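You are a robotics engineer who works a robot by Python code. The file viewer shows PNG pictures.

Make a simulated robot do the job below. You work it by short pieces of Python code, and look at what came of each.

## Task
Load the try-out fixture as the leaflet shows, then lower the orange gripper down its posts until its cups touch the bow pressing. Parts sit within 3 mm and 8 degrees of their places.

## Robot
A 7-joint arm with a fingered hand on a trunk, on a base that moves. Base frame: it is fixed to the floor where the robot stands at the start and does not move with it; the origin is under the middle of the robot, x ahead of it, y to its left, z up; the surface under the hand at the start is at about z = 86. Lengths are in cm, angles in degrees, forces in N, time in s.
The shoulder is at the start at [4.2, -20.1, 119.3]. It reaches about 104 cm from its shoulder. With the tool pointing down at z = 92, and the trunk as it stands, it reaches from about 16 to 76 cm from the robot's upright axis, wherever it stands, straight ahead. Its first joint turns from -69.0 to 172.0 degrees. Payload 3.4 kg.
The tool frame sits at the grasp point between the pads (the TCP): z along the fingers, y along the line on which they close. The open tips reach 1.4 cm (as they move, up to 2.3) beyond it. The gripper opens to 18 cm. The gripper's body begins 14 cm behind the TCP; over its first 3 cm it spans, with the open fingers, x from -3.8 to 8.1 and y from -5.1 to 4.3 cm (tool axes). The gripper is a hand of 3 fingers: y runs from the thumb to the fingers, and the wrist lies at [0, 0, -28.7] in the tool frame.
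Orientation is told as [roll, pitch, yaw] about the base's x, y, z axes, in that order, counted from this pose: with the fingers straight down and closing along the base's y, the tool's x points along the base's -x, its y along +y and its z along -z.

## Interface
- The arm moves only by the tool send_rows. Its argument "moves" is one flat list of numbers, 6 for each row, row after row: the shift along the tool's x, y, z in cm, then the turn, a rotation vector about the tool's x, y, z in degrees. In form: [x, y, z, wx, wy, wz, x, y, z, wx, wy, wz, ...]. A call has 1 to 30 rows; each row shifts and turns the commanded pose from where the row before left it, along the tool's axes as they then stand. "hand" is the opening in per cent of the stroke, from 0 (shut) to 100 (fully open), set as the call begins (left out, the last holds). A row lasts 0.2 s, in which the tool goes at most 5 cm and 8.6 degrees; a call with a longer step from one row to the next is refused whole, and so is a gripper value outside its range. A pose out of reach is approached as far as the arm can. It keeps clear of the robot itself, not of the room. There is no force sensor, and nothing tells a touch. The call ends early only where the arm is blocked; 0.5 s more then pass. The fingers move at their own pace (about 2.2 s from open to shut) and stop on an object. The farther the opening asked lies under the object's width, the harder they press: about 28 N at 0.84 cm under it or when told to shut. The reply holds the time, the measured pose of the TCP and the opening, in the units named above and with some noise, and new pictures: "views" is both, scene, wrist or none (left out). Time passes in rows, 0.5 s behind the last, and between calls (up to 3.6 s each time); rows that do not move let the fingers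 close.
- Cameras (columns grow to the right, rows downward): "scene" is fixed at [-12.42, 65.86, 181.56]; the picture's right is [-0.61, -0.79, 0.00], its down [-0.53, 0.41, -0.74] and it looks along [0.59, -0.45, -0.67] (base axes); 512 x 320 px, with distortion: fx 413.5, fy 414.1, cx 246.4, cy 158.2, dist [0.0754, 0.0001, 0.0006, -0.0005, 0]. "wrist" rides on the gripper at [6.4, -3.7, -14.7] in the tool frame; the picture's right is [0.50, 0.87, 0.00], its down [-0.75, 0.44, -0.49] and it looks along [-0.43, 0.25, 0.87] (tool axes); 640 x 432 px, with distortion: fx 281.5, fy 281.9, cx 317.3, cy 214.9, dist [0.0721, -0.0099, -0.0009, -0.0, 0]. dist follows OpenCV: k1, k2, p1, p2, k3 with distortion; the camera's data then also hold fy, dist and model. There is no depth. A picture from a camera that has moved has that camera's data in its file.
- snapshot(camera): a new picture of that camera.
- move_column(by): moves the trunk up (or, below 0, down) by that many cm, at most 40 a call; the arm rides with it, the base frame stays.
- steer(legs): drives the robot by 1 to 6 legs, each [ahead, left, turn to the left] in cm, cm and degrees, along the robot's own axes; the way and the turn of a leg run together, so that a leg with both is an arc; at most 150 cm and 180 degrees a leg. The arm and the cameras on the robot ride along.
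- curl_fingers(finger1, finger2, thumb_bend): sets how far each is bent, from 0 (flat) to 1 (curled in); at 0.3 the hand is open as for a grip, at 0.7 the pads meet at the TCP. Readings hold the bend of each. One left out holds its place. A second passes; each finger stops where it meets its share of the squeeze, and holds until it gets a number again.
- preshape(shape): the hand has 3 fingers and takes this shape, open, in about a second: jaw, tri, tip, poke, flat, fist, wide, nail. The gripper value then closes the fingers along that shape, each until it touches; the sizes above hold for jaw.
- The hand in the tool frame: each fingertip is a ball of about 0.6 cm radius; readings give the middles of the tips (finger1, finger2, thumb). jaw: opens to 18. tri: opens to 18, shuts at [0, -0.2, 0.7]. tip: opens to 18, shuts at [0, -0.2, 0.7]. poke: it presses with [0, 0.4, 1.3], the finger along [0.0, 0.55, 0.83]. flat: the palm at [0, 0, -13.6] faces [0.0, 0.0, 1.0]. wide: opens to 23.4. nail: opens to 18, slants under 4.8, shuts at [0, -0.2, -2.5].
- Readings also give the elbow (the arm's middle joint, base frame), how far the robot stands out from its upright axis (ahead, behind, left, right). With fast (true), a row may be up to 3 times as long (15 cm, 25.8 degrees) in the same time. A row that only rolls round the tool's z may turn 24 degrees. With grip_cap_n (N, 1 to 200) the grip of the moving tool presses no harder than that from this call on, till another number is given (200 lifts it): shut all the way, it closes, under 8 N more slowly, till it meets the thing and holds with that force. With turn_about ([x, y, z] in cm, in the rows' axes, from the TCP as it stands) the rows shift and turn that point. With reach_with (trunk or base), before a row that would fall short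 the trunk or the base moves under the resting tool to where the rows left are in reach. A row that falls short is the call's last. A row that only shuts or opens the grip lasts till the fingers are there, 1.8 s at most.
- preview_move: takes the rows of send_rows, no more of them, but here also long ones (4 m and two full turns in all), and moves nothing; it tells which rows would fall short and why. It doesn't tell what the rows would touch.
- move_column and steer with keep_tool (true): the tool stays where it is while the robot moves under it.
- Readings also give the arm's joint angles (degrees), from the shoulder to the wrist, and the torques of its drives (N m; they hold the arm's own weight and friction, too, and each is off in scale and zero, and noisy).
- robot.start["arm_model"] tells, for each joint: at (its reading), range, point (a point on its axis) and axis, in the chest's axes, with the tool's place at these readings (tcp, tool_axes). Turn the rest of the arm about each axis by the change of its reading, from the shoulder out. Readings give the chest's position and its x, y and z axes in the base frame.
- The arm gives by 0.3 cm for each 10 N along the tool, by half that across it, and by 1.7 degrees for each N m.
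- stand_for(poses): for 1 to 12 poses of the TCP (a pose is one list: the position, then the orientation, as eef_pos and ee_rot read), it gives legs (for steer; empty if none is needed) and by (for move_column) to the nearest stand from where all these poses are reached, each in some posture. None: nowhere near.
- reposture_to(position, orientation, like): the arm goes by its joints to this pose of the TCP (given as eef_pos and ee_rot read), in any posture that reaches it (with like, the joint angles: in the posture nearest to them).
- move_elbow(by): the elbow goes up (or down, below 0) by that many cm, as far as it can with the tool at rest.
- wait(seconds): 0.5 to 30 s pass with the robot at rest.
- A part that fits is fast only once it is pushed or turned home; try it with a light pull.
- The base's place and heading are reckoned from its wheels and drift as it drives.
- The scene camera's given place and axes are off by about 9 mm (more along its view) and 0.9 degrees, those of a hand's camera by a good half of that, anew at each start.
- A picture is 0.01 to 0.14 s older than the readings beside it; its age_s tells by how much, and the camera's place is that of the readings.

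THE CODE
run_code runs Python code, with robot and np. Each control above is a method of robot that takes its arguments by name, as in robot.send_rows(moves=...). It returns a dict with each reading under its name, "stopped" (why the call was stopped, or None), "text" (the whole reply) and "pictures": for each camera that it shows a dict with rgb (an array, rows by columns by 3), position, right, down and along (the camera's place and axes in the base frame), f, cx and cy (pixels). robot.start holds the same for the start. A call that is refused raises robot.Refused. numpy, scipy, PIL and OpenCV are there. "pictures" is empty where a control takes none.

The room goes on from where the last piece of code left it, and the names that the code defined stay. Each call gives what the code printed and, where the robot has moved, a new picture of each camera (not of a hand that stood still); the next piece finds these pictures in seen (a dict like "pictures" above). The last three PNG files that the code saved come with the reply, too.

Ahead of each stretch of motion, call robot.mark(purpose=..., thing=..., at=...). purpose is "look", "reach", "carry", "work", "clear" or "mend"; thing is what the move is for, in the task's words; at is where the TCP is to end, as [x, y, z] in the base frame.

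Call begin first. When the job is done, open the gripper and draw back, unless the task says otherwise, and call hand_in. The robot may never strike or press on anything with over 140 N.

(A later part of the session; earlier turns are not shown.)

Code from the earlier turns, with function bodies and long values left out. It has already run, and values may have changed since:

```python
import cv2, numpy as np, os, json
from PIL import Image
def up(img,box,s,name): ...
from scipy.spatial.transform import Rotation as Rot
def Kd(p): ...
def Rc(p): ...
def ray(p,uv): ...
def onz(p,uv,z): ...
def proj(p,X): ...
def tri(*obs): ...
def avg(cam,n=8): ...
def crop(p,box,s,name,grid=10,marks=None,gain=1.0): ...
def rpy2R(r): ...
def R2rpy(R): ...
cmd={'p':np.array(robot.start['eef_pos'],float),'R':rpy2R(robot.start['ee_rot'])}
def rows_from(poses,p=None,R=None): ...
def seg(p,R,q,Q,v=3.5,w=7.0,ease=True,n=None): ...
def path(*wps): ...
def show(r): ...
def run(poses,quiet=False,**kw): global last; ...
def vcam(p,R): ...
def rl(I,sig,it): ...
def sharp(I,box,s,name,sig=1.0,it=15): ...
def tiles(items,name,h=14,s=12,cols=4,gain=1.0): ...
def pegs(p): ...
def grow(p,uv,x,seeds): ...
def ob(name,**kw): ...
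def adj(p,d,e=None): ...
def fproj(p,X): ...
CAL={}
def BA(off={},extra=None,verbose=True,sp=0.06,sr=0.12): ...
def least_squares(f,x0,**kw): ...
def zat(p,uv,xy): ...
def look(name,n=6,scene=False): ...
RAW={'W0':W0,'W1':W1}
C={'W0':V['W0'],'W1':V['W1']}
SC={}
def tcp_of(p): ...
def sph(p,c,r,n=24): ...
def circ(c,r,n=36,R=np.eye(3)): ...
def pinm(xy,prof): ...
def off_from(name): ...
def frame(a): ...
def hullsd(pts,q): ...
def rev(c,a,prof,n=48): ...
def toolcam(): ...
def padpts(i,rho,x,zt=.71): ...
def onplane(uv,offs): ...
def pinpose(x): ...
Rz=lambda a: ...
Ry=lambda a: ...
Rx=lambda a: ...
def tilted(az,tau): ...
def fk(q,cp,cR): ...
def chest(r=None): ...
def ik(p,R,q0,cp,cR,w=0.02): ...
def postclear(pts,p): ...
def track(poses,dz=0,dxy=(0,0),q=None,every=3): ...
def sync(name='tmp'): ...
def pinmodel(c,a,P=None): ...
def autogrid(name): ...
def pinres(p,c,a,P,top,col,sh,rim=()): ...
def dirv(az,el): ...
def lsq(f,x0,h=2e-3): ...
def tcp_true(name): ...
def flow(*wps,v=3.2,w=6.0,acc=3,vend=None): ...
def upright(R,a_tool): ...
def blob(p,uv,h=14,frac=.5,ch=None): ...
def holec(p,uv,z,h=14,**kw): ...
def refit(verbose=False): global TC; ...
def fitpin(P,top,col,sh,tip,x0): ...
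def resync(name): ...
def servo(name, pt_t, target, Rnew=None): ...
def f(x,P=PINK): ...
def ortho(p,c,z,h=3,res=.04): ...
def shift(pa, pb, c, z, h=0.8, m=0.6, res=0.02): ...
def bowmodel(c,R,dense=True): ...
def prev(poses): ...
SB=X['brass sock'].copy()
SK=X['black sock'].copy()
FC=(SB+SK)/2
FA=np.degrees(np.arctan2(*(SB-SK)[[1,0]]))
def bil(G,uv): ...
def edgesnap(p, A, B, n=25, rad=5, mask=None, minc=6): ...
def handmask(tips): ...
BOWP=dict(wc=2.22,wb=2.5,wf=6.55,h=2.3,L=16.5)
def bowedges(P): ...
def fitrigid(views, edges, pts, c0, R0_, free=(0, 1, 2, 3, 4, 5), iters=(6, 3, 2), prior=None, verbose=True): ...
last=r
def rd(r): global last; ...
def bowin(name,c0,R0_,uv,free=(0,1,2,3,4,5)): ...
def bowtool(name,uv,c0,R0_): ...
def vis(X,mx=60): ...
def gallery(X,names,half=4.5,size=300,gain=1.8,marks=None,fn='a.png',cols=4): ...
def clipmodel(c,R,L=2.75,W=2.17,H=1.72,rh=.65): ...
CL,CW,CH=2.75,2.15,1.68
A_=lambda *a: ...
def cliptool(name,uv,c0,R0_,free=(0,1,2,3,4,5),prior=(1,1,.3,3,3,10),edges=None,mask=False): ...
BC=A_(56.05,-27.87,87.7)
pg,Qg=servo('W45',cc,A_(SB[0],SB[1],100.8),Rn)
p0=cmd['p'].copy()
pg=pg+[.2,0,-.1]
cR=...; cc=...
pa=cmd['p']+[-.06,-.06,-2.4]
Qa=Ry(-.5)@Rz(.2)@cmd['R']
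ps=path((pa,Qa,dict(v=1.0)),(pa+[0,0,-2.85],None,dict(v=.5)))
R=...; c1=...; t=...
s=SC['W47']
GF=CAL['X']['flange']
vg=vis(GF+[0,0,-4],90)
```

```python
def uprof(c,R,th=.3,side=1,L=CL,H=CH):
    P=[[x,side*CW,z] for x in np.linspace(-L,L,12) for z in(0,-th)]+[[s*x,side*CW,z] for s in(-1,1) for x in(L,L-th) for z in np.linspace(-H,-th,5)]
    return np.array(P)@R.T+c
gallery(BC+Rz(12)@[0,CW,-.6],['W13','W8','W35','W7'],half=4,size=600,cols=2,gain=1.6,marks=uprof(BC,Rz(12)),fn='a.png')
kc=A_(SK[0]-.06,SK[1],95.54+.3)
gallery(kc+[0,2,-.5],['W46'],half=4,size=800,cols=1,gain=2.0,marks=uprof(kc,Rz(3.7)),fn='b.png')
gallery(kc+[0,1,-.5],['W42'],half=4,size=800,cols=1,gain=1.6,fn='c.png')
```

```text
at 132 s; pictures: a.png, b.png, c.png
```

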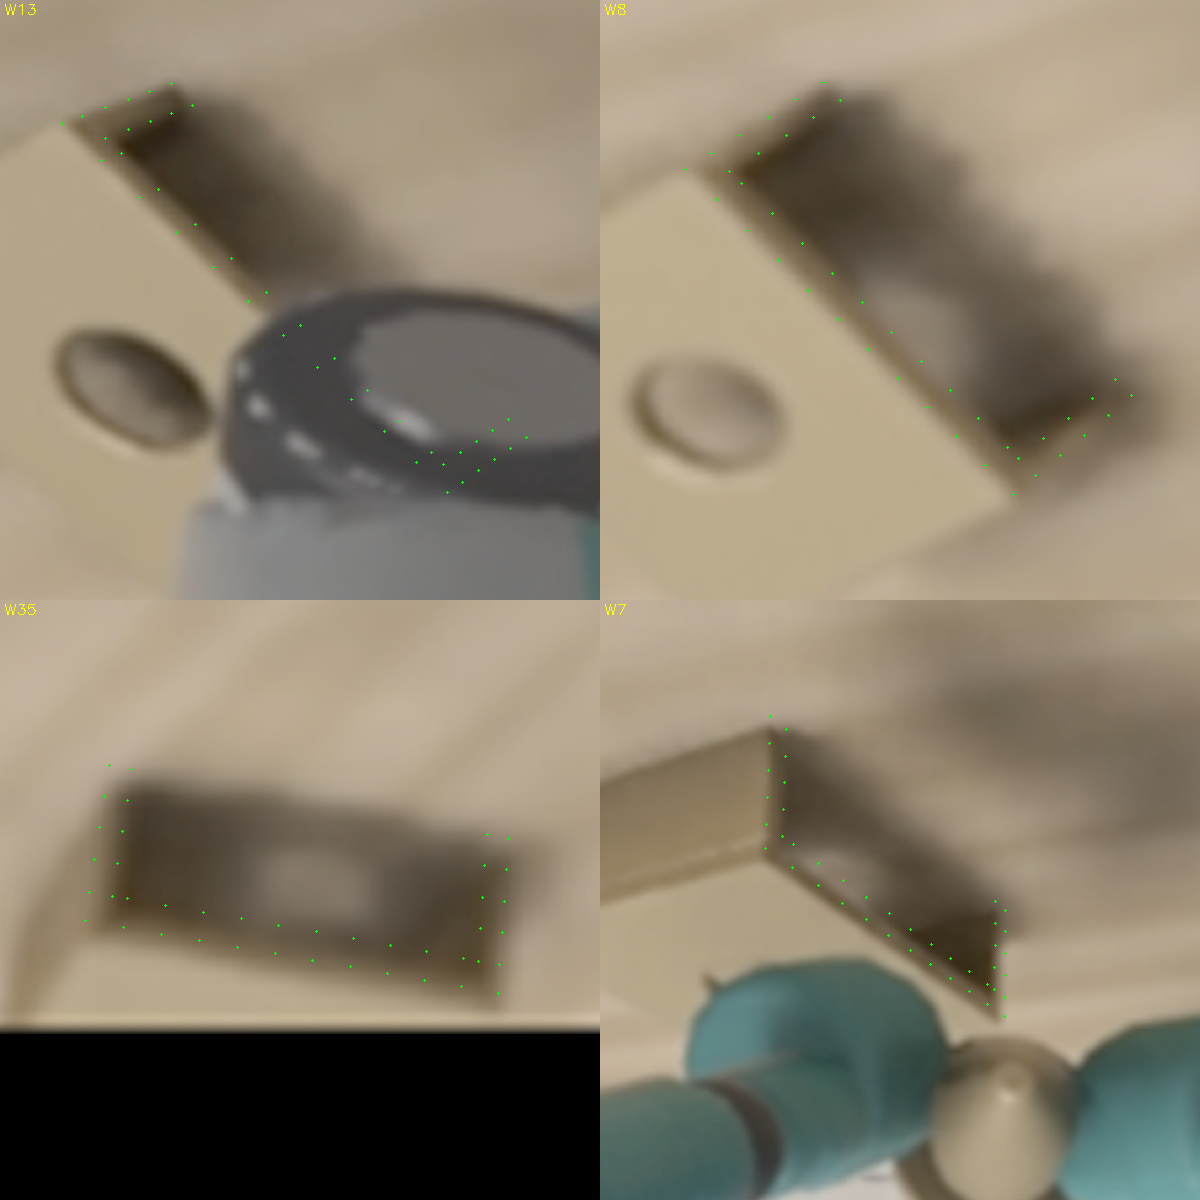

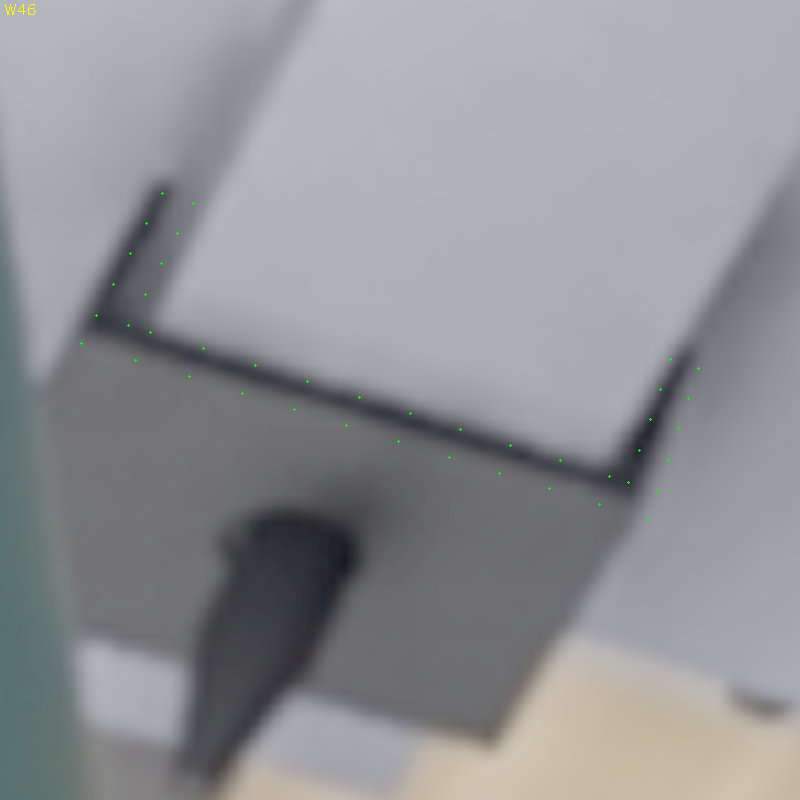

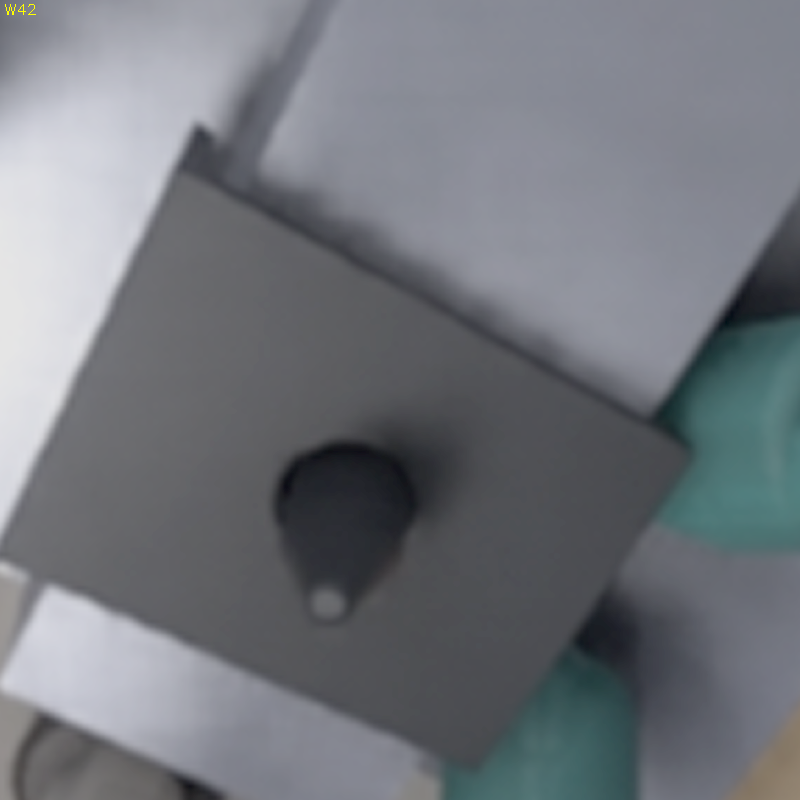

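```python
am=robot.start['arm_model'];print(am)
for yaw in (-100,-70,-40):
    poses=[[71.04,37.7,97.3,0,0,yaw],[70,37.2,101,0,0,yaw],[45,22,114,0,0,yaw+12],[33.7,15.8,114,0,0,yaw+14.3],[33.7,15.8,104.5,0,0,yaw+14.3]]
    r=robot.stand_for(poses=poses);print(yaw,r['text'] if isinstance(r,dict) else r)
```

```text
{'at': [126.05, 27.32, -74.13, 94.98, 123.97, -115.12, -10.45], 'range': [[-66.0, 170.0], [-23.0, 147.0], [-147.0, 147.0], [2.0, 144.0], [-164.0, 164.0], [-115.0, 115.0], [-172.0, 172.0]], 'point': [[1.61, -12.23, 0.08], [1.6, -19.72, 0.1], [9.87, -25.0, 6.18], [29.8, -34.57, 21.9], [33.64, -25.65, 28.62], [43.33, -5.3, 39.55], [43.75, -5.33, 34.07]], 'axis': [[-0.0002, -1.0, 0.0032], [0.5911, -0.0027, -0.8066], [0.7165, -0.4574, 0.5266], [-0.6699, -0.2406, 0.7024], [0.1316, 0.8926, 0.4312], [0.9803, -0.1819, 0.0772], [0.0775, -0.0053, -0.997]], 'slides': [False, False, False, False, False, False, False], 'tcp': [45.55, -5.45, 10.92], 'tool_axes': [[-0.997, 0.0005, -0.0775], [0.0009, 1.0, -0.0052], [0.0775, -0.0053, -0.997]]}
-100 legs: [[0.0, 45.0, 0.0], [0.0, 0.0, 15.0]]
by: -30.0
-70 legs: [[0.0, 45.0, 0.0], [0.0, 0.0, 15.0]]
by: -30.0
-40 legs: [[0.0, 7.5, 0.0], [0.0, 0.0, 60.0]]
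by: -20.0
at 132 s; pictures: scene, wrist
```

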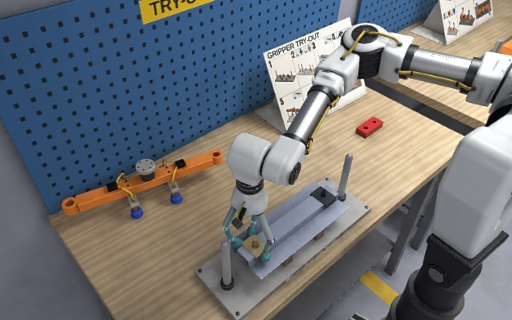

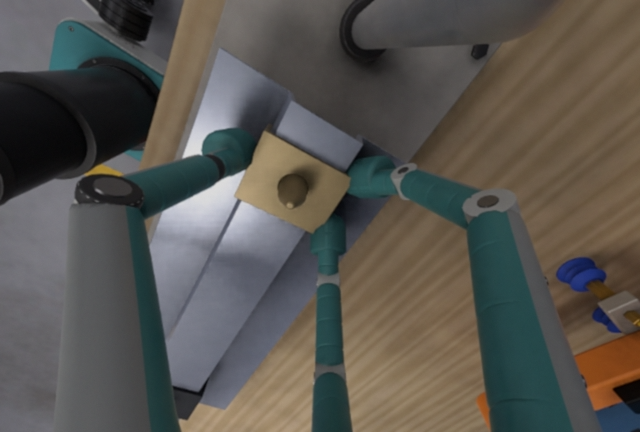

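```python
print({k:v for k,v in robot.start.items() if k not in('pictures','arm_model','text')})
print({k:v for k,v in last.items() if k not in('pictures','text')})
s=SC['W43'];crop(s,(300,0,512,320),3,'a.png',grid=20)
for pos in [[71.04,37.7,97.3],[33.7,15.8,104.5],[33.7,15.8,114]]:
    for yaw in (-100,-70):
        r=robot.stand_for(poses=[pos+[0,0,yaw]]);print(pos,yaw,r['text'].replace('\n',' '))
```

```text
{'stopped': None, 'time': 0.0, 'eef_pos': [49.18, -6.2, 126.51], 'ee_rot': [0.2, 0.1, 0.1], 'width': 18.0, 'shape': 'jaw', 'bend': [0.3, 0.3, 0.3], 'fingertips': [[8.29, 4.87, 0.74], [-8.25, 4.79, 0.74], [0.06, -9.61, 0.73]], 'joint angles': [126.1, 27.3, -74.1, 95.0, 124.0, -115.1, -10.5], 'joint torques': [18.55, -1.25, 8.55, -3.74, -0.81, 0.05, -0.11], 'elbow': [33.73, -34.76, 138.74], 'trunk travel left (down, up)': [-30.0, 24.2], 'robot x, y, heading': [0.3, 0.32, -0.0], 'stands out': [58.5, 25.6, 23.8, 43.2], 'chest position': [2.5, -0.48, 119.44], 'chest axes': [[0.9972, 0.0002, -0.0752], [0.0, 1.0, 0.0032], [0.0752, -0.0032, 0.9972]]}
{'stopped': None, 'time': 132.3, 'eef_pos': [34.73, 28.47, 95.95], 'ee_rot': [0.0, 0.0, -86.0], 'width': 4.96, 'shape': 'fingers', 'bend': [0.64, 0.65, 0.53], 'fingertips': [[1.57, 1.18, 0.68], [-1.37, 1.19, 0.69], [-0.09, -4.96, 0.93]], 'joint angles': [90.6, -15.2, -104.8, 97.1, 88.3, -75.2, 108.7], 'joint torques': [15.59, -0.38, 9.26, -0.77, -0.44, 0.07, -0.16], 'elbow': [38.34, -7.22, 134.04], "joints allow a turn about the tool's z of": [60.0, -280.0], 'trunk travel left (down, up)': [-45.1, 9.2], 'robot x, y, heading': [0.3, 0.32, -0.0], 'stands out': [45.8, 25.6, 36.7, 27.4], 'chest position': [0.47, -0.09, 134.47], 'chest axes': [[1.0, 0.0, -0.0071], [0.0, 1.0, 0.0004], [0.0071, -0.0004, 1.0]]}
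[71.04, 37.7, 97.3] -100 legs: [[7.5, 0.0, 0.0], [0.0, 0.0, 90.0]] by: 0.0
[71.04, 37.7, 97.3] -70 legs: [[7.5, 0.0, 0.0], [0.0, 0.0, 90.0]] by: 0.0
[33.7, 15.8, 104.5] -100 legs: [] by: 0.0
[33.7, 15.8, 104.5] -70 legs: [] by: 0.0
[33.7, 15.8, 114] -100 legs: [] by: 0.0
[33.7, 15.8, 114] -70 legs: [] by: 0.0
at 132 s; pictures: scene, wrist, a.png
```

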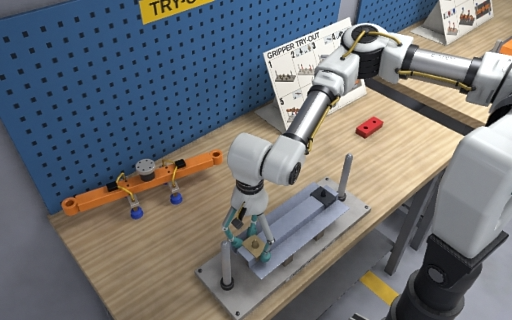

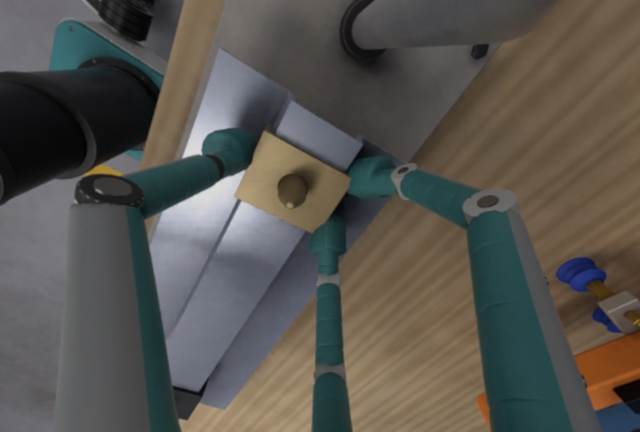

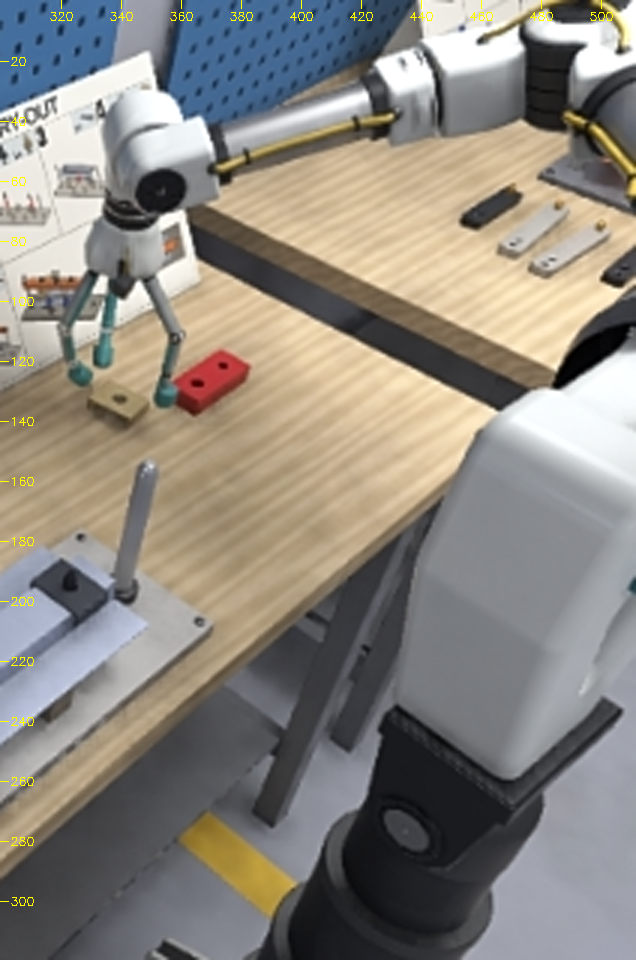

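```python
s=SC['W43']
for uv in [(48,214),(130,319),(466,137),(300,290),(366,95)]: print(uv,onz(s,np.array(uv,float),86))
for uv in [(389,273),(414,248),(360,278),(395,297)]: print('floor',uv,onz(s,np.array(uv,float),0))
crop(s,(0,0,512,320),2.6,'a.png',grid=50,gain=1.4)
crop(C['W46'],(0,0,300,260),4,'b.png',grid=20,gain=1.8)
ims=[]
for k in ['W9','W10','W16','W33','W39','W0']:
    im=crop(C[k],(0,0,640,432),.8,None,grid=0,gain=1.5);cv2.putText(im,k,(4,14),0,.5,(255,255,0),1);ims.append(im)
Image.fromarray(np.vstack([np.hstack(ims[:3]),np.hstack(ims[3:])])).save('c.png')
```

```text
(48, 214) [82.99 64.54 86.  ]
(130, 319) [39.89 59.88 86.  ]
(466, 137) [ 29.07 -62.38  86.  ]
(300, 290) [20.85 23.23 86.  ]
(366, 95) [ 66.99 -55.    86.  ]
floor (389, 273) [ 32.04 -56.4    0.  ]
floor (414, 248) [ 33.65 -78.22   0.  ]
floor (360, 278) [ 38.61 -43.04   0.  ]
floor (395, 297) [ 22.5  -48.49   0.  ]
at 132 s; pictures: a.png, b.png, c.png
```

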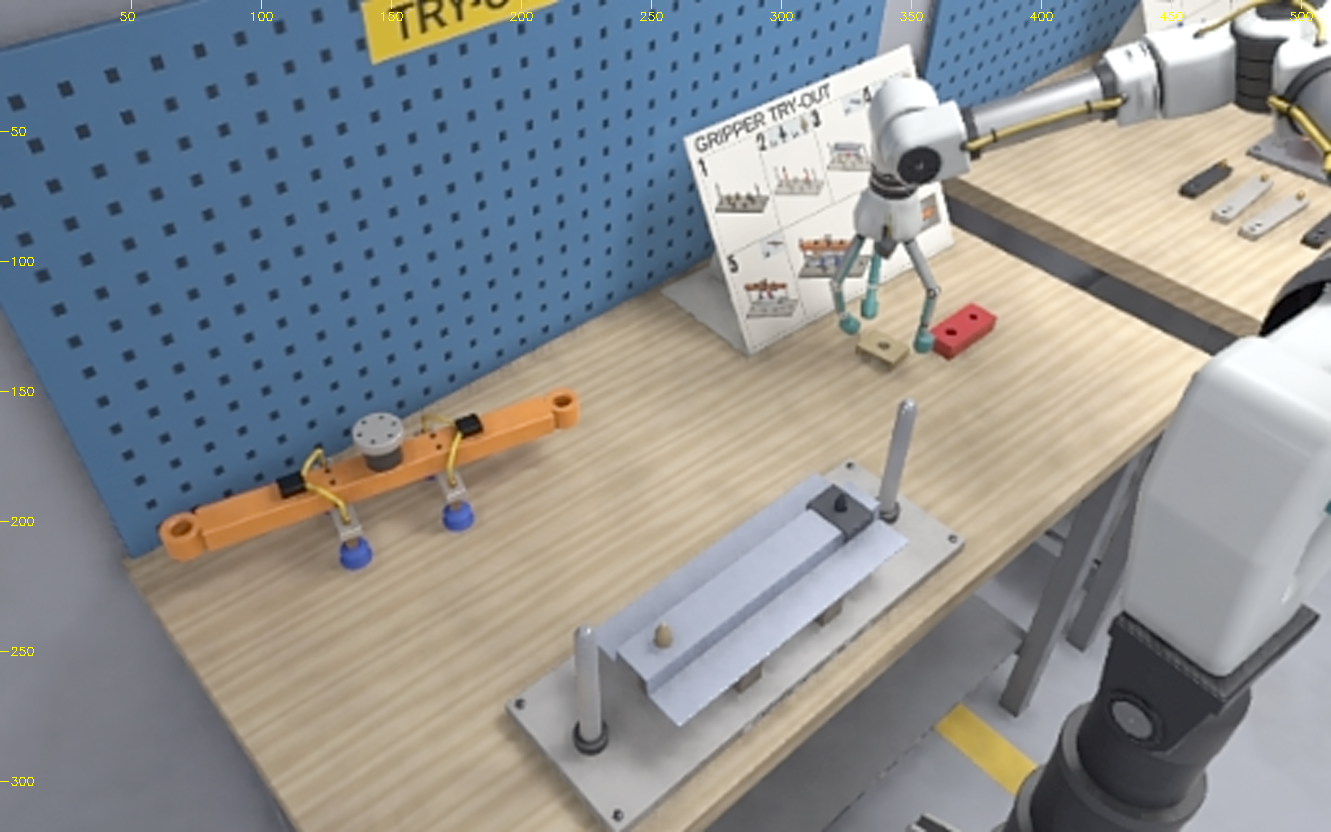

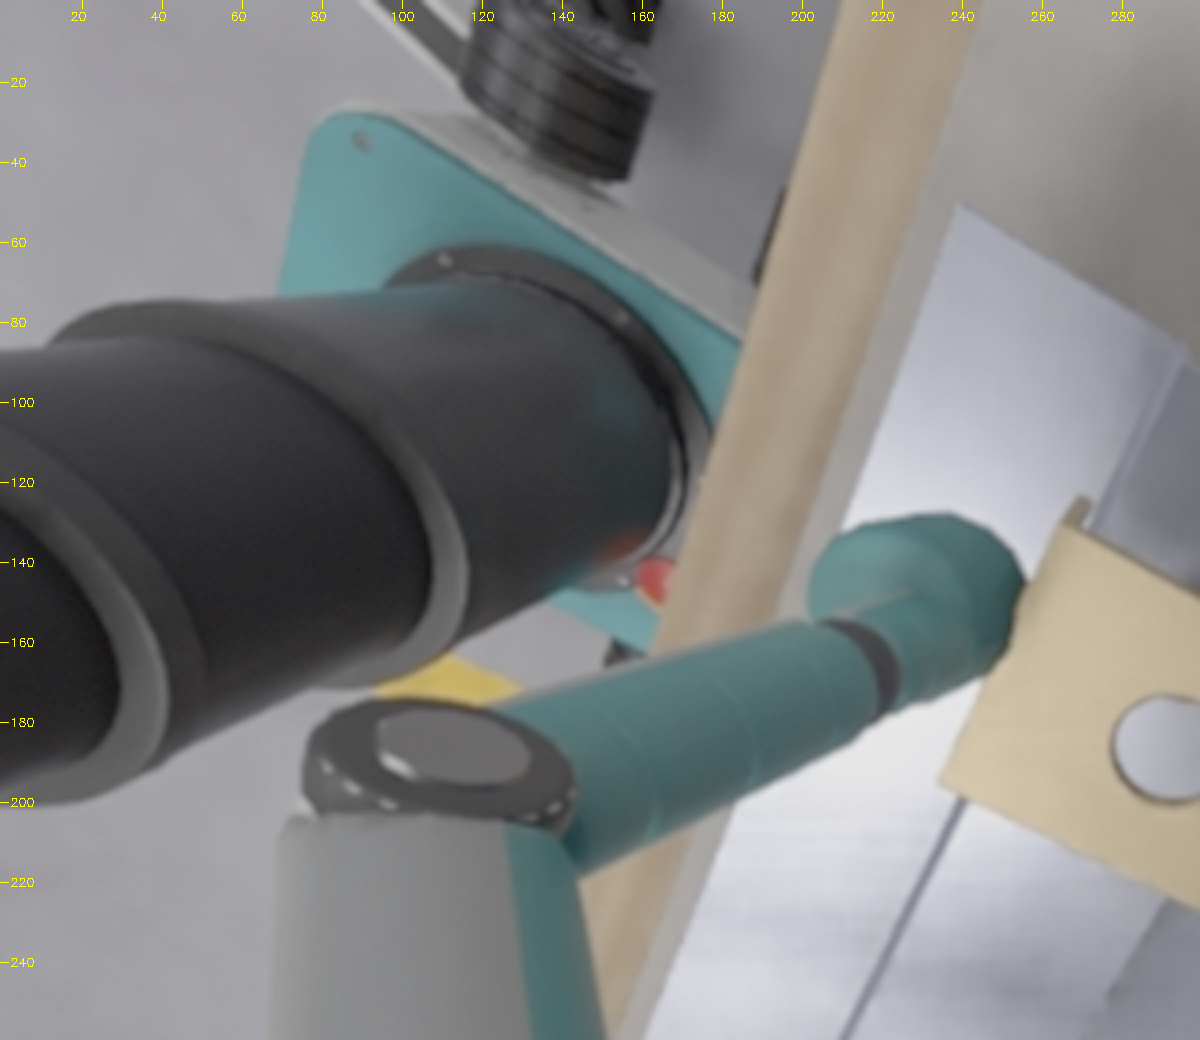

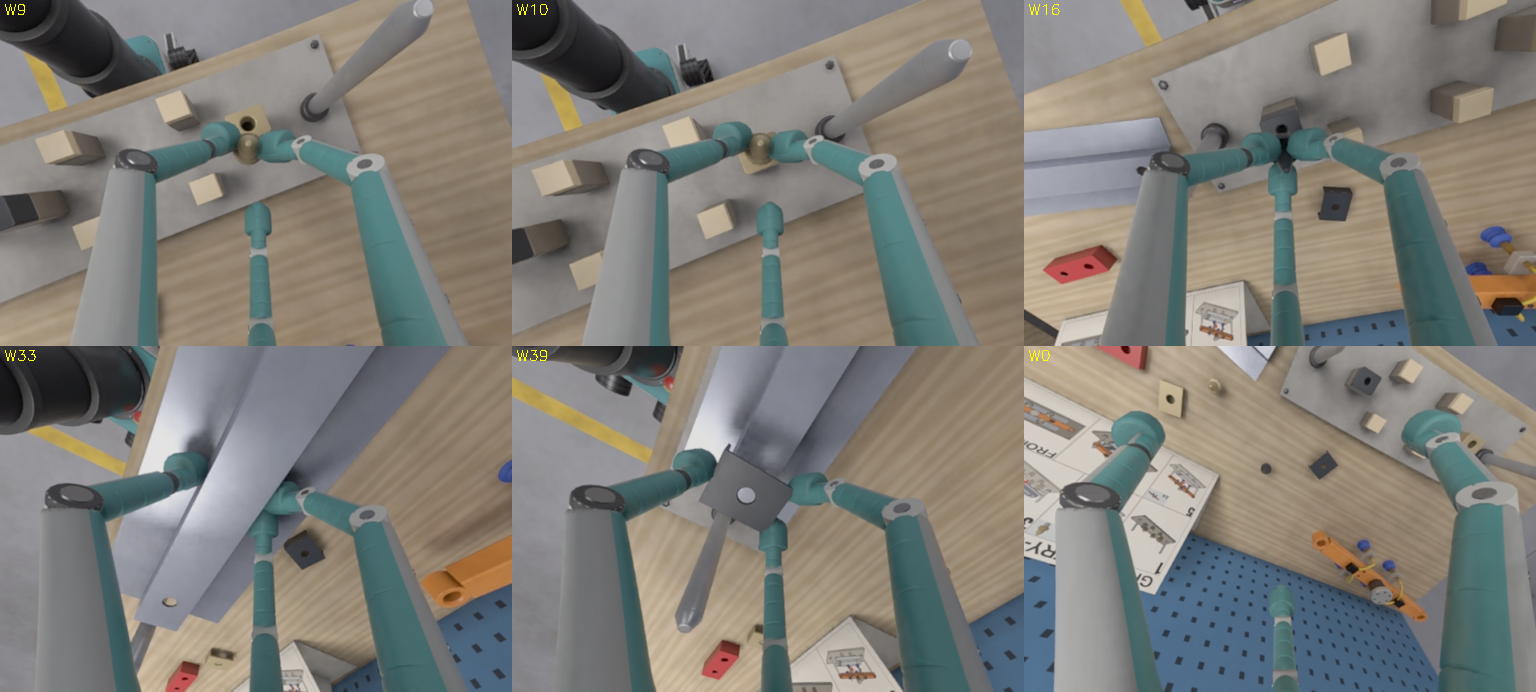

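```python
def foot(z,a=25.6,b=23.8): return np.array([[x,y,z] for x in(-a,a) for y in np.linspace(-b,b,13)]+[[x,y,z] for y in(-b,b) for x in np.linspace(-a,a,13)])+[.3,.3,0]
ims=[]
for k,box in [('W46',(0,0,260,220)),('W39',(0,0,260,220)),('W9',(60,0,320,220)),('W20',(0,0,260,220))]:
    im=crop(C[k],box,2.6,None,grid=20,gain=1.7,marks=fproj(C[k],foot(7)));cv2.putText(im,k,(40,44),0,.7,(255,255,0),1);ims.append(im)
Image.fromarray(np.vstack([np.hstack(ims[:2]),np.hstack(ims[2:])])).save('a.png')
crop(s,(300,170,470,320),7,'b.png',grid=10,gain=1.6,marks=fproj(s,foot(7)))
ims=[]
for k in ['W20','W21','W23','W32','W17','W2']:
    im=crop(C[k],(0,0,640,432),.8,None,grid=0,gain=1.5);cv2.putText(im,k,(4,14),0,.5,(255,255,0),1);ims.append(im)
Image.fromarray(np.vstack([np.hstack(ims[:3]),np.hstack(ims[3:])])).save('c.png')
```

```text
at 132 s; pictures: a.png, b.png, c.png
```

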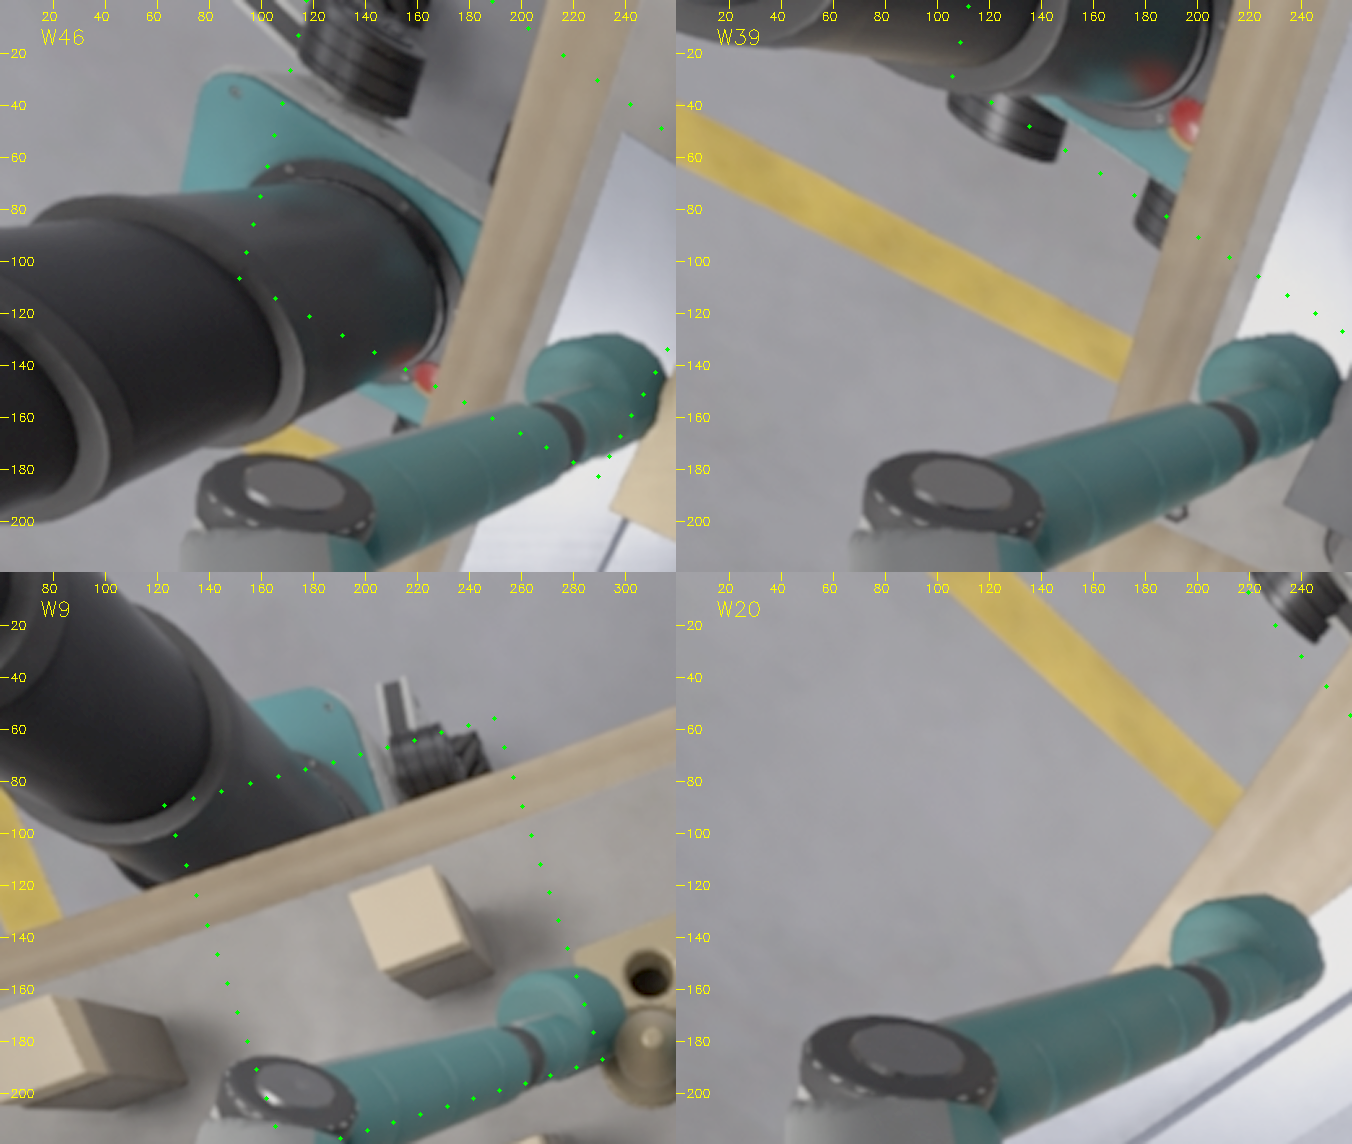

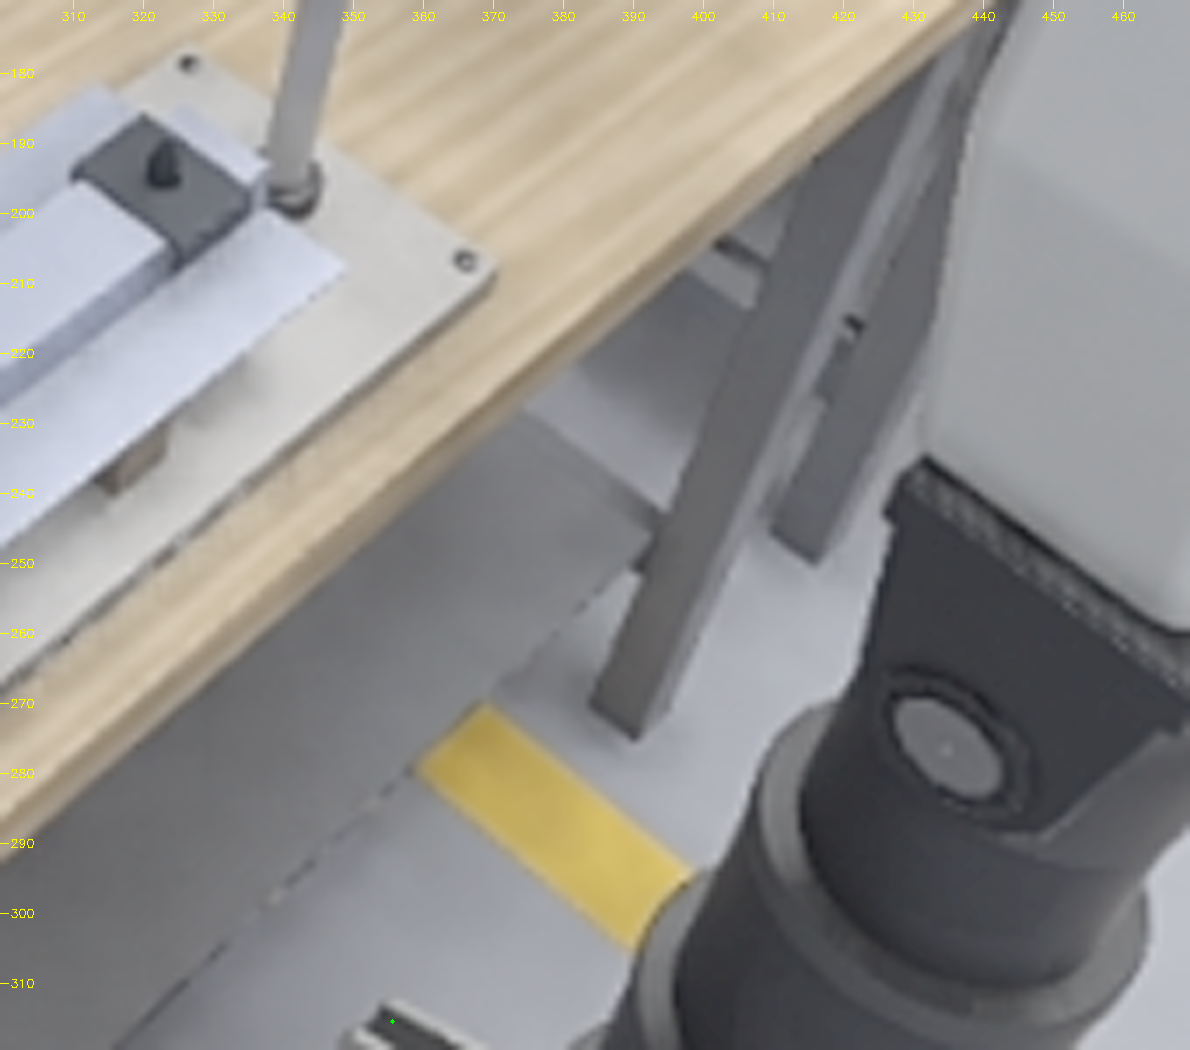

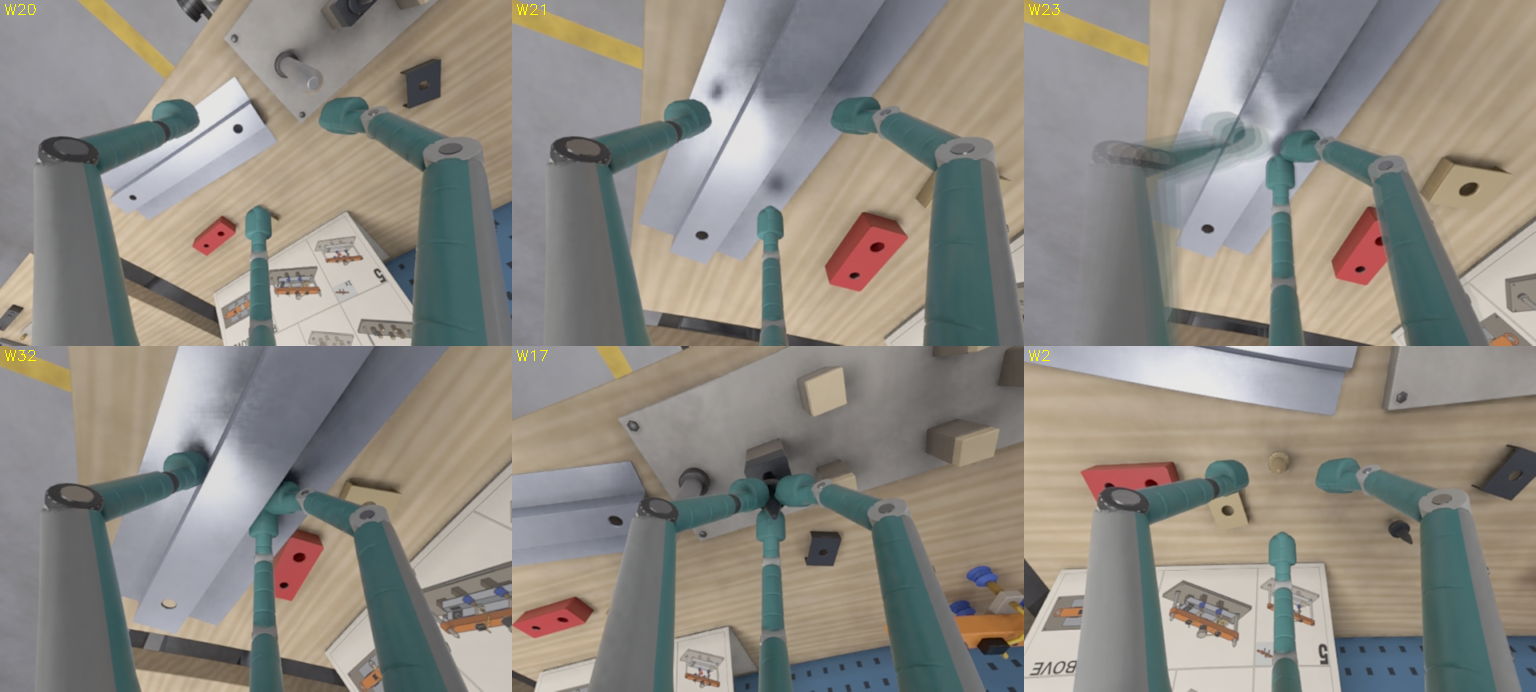

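```python
Bf=Rz(3.65)
def bench(P): return (np.array(P)@Bf).round(1)
for uv in [(384,270.7),(390.3,275.3)]: print('leg',bench(onz(s,np.array(uv),0)))
for uv in [(48.5,214.5),(80,258),(114,318)]: print('left edge',bench(onz(s,np.array(uv,float),86)))
for uv in [(466,135),(420,113),(368,92)]: print('right edge',bench(onz(s,np.array(uv,float),86)))
for uv in [(300,283.5),(380,218),(430,177.5)]: print('front',bench(onz(s,np.array(uv,float),86)))
for uv in [(185,100),(207,0)]: print('front W46',bench(onz(C['W46'],np.array(uv,float),86)))
for uv in [(545,0),(640,185)]: print('left W9',bench(onz(C['W9'],np.array(uv,float),86)))
for z in (10,15,20,25): print('shelf',z,bench(onz(s,np.array([390,251.]),z)),bench(onz(s,np.array([317,318.]),z)),bench(onz(s,np.array([394,243.]),z)))
crop(C['W9'],(400,0,640,240),3,'a.png',grid=20)
```

```text
leg [ 30.7 -57.5   0. ]
leg [ 27.3 -57.7   0. ]
left edge [86.7 59.1 86. ]
left edge [67.  58.8 86. ]
left edge [46.3 59.9 86. ]
right edge [ 25.6 -65.1  86. ]
right edge [ 43.  -64.6  86. ]
right edge [ 64.1 -61.4  86. ]
front [23.5 20.6 86. ]
front [ 22.8 -12.1  86. ]
front [ 22.4 -37.4  86. ]
front W46 [23.6 22.8 86. ]
front W46 [23.  31.1 86. ]
left W9 [27.  55.7 86. ]
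left W9 [48.8 58.6 86. ]
shelf 10 [ 33.  -61.9  10. ] [ 33.6 -10.2  10. ] [ 34.4 -67.3  10. ]
shelf 15 [ 31.7 -58.1  15. ] [32.4 -8.  15. ] [ 33.1 -63.4  15. ]
shelf 20 [ 30.5 -54.4  20. ] [31.1 -5.7 20. ] [ 31.9 -59.4  20. ]
shelf 25 [ 29.3 -50.6  25. ] [29.9 -3.5 25. ] [ 30.6 -55.5  25. ]
at 132 s; pictures: a.png
```

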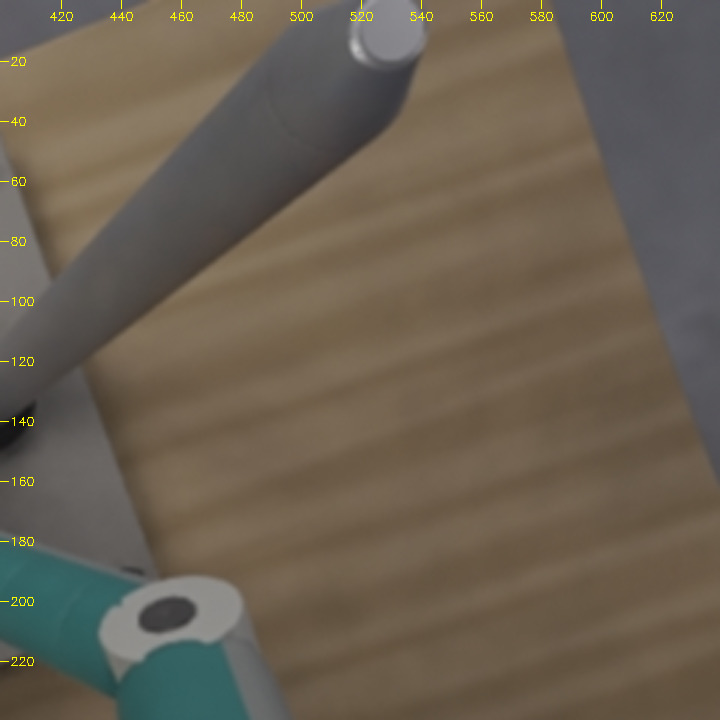

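```python
X=CAL['X'];BL,TL,TR=X['leaf BL'],X['leaf TL'],X['leaf TR']
def leaf(k,a0,a1,b0,b1,res=18):
    ex=TR-TL;ey=BL-TL
    a=np.linspace(a0,a1,int(42.4*(a1-a0)*res));b=np.linspace(b0,b1,int(30*(b1-b0)*res))
    P=TL+a[None,:,None]*ex+b[:,None,None]*ey
    uv=fproj(C[k],P).astype(np.float32);im=cv2.remap(C[k]['rgb'],uv[...,0],uv[...,1],cv2.INTER_CUBIC);cv2.putText(im,k,(4,14),0,.5,(255,0,0),1);return im
ims=[leaf(k,0,1,.45,1) for k in ['W43','W44','W7','W4','W3','W2']]
Image.fromarray(np.vstack([np.hstack(ims[i:i+2]) for i in(0,2,4)])).save('a.png')
GA=np.degrees(np.arctan2(*(X['gr L']-X['gr R'])[[1,0]]));GC=(X['gr L']+X['gr R'])/2;print(GA,GC)
def grmodel(c,R):
    P=[circ([s*21.55,0,0],1.1,12) for s in(-1,1)]+[circ([s*21.55,0,z],1.9,16) for s in(-1,1) for z in(0,-3.2)]+[circ([0,0,z],2.6,24) for z in(4.5,3.4)]+[circ([0,0,-.2],1.85,16)]
    P+=[circ([a*6.1,b*4.7,-8.55],1.7,12) for a in(-1,1) for b in(-1,1)]
    P+=[np.array([[x,y,z] for x in np.linspace(-19,19,20) for y in(-1.8,1.8) for z in(-.2,-3)])]
    return np.vstack(P)@R.T+c
crop(s,(50,135,240,230),7,'b.png',grid=20,marks=fproj(s,grmodel(GC,Rz(GA))))
gallery(GC+[0,0,-2],['W0','W8'],half=18,size=700,cols=2,fn='c.png',gain=1.2,marks=grmodel(GC,Rz(GA)))
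```

```text
79.60031831692612 [70.88 37.83 94.54]
at 132 s; pictures: a.png, b.png, c.png
```

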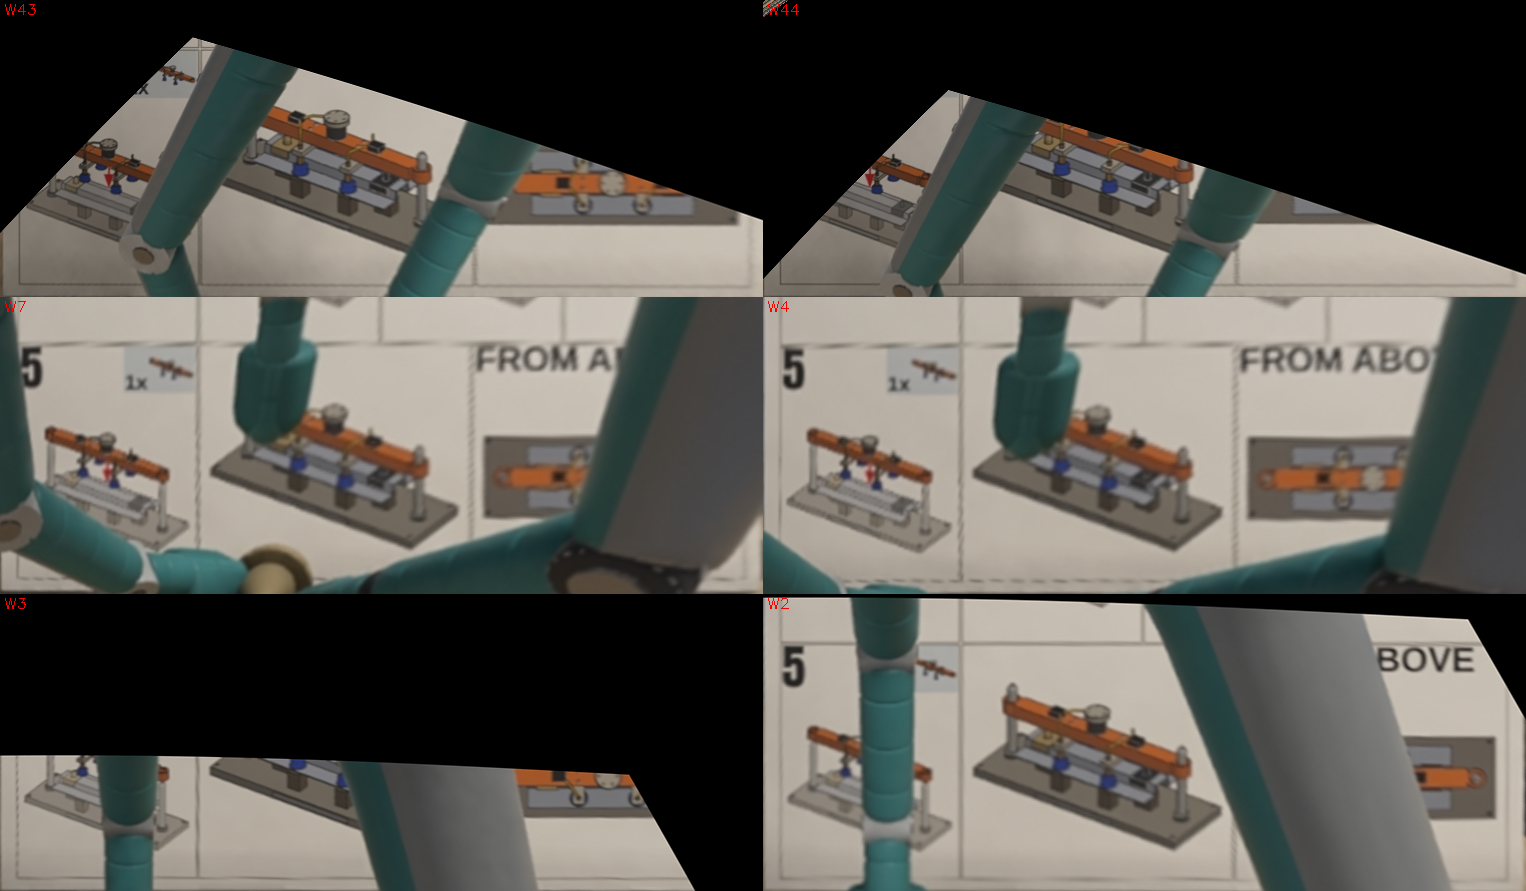

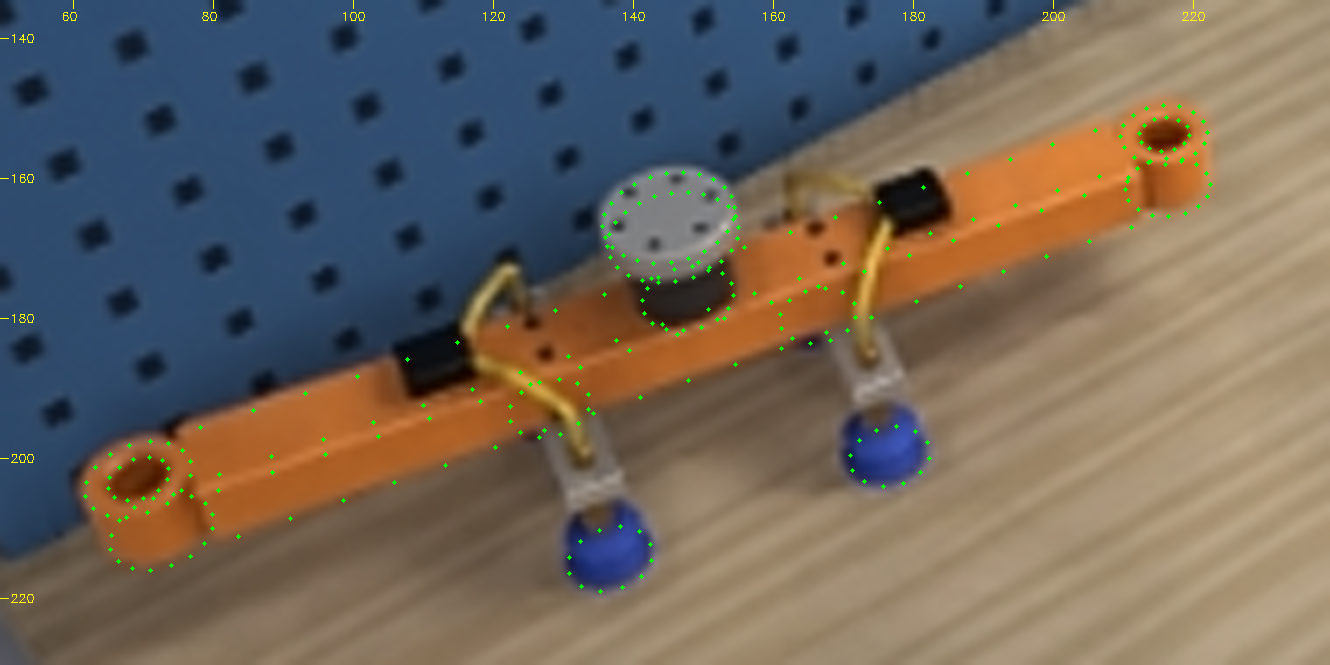

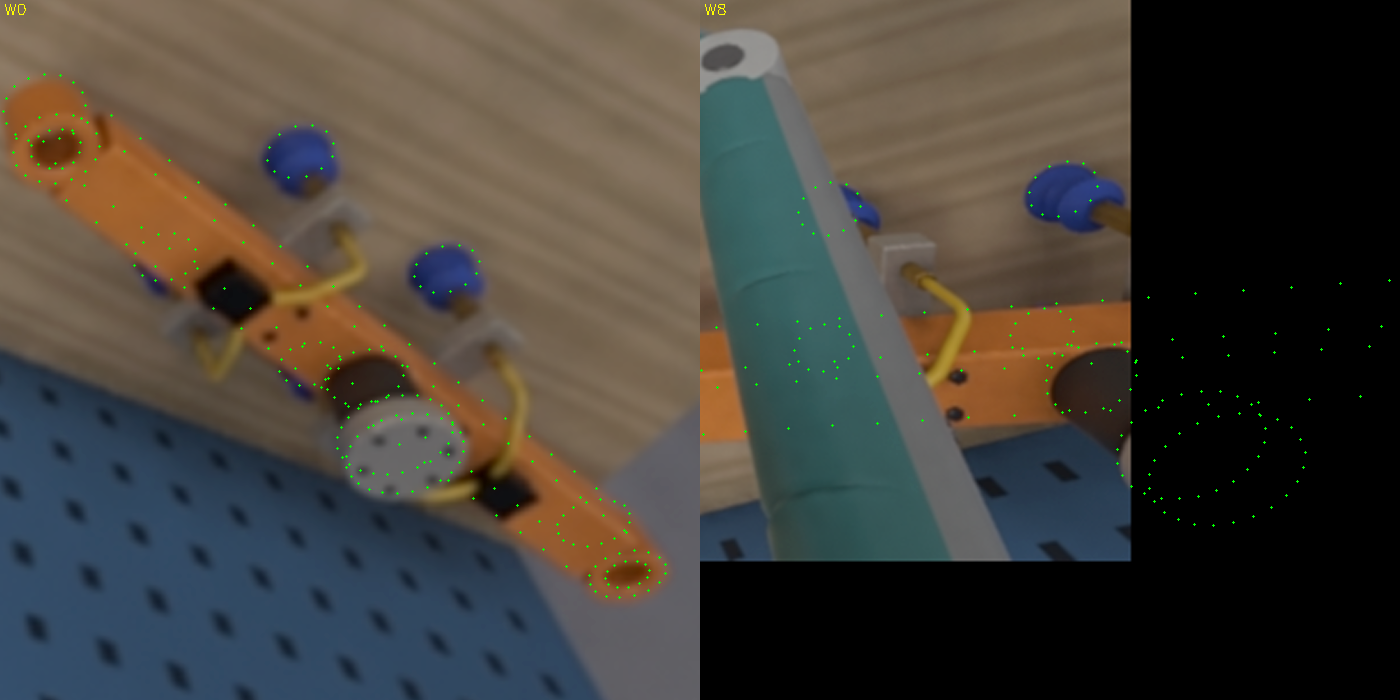

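```python
p0=cmd['p'].copy()
Rk=rpy2R([0,0,-95])
ps=flow((p0+[.2,0,2.5],None),(p0+[1.5,-.1,6.0],None),(A_(47.5,31,106),Rk),v=3.0)
if prev(ps):
    robot.mark(purpose='clear',thing='brass clip',at=[47.5,31,106])
    r=robot.curl_fingers(finger1=.52,finger2=.52,thumb_bend=.44);rd(r)
    r=run(ps);rd(r)
    look('W48',scene=True)
    s=SC['W48'];crop(s,(200,160,360,290),7,'a.png',grid=20)
```

```text
every row is in reach
133.5 [34.8, 28.38, 95.47] [0.52, 0.52, 0.44] [[4.13, 2.38, 0.71], [-4.15, 2.37, 0.67], [0.02, -6.57, 0.7]] [17.69, -0.74, 11.21, -0.14, -0.88, 0.07, -0.2]
{'stopped': None, 'time': 135.9, 'eef_pos': [47.85, 31.0, 105.9], 'ee_rot': [-0.3, -0.1, -95.1], 'width': 8.34, 'bend': [0.52, 0.52, 0.44], 'fingertips': [[4.13, 2.38, 0.71], [-4.15, 2.37, 0.67], [0.08, -6.47, 0.73]], 'joint angles': [94.9, -19.5, -94.5, 70.2, 96.2, -85.9, 94.5], 'joint torques': [19.88, 1.02, 9.81, -1.18, -0.7, 0.07, -0.11], 'elbow': [37.45, -4.28, 137.21]}
cmd [ 47.5  31.  106. ] [  0.   0. -95.]
135.9 [47.85, 31.0, 105.9] [0.52, 0.52, 0.44] [[4.13, 2.38, 0.71], [-4.15, 2.37, 0.67], [0.08, -6.47, 0.73]] [19.88, 1.02, 9.81, -1.18, -0.7, 0.07, -0.11]
at 136 s; pictures: scene, wrist, a.png
```

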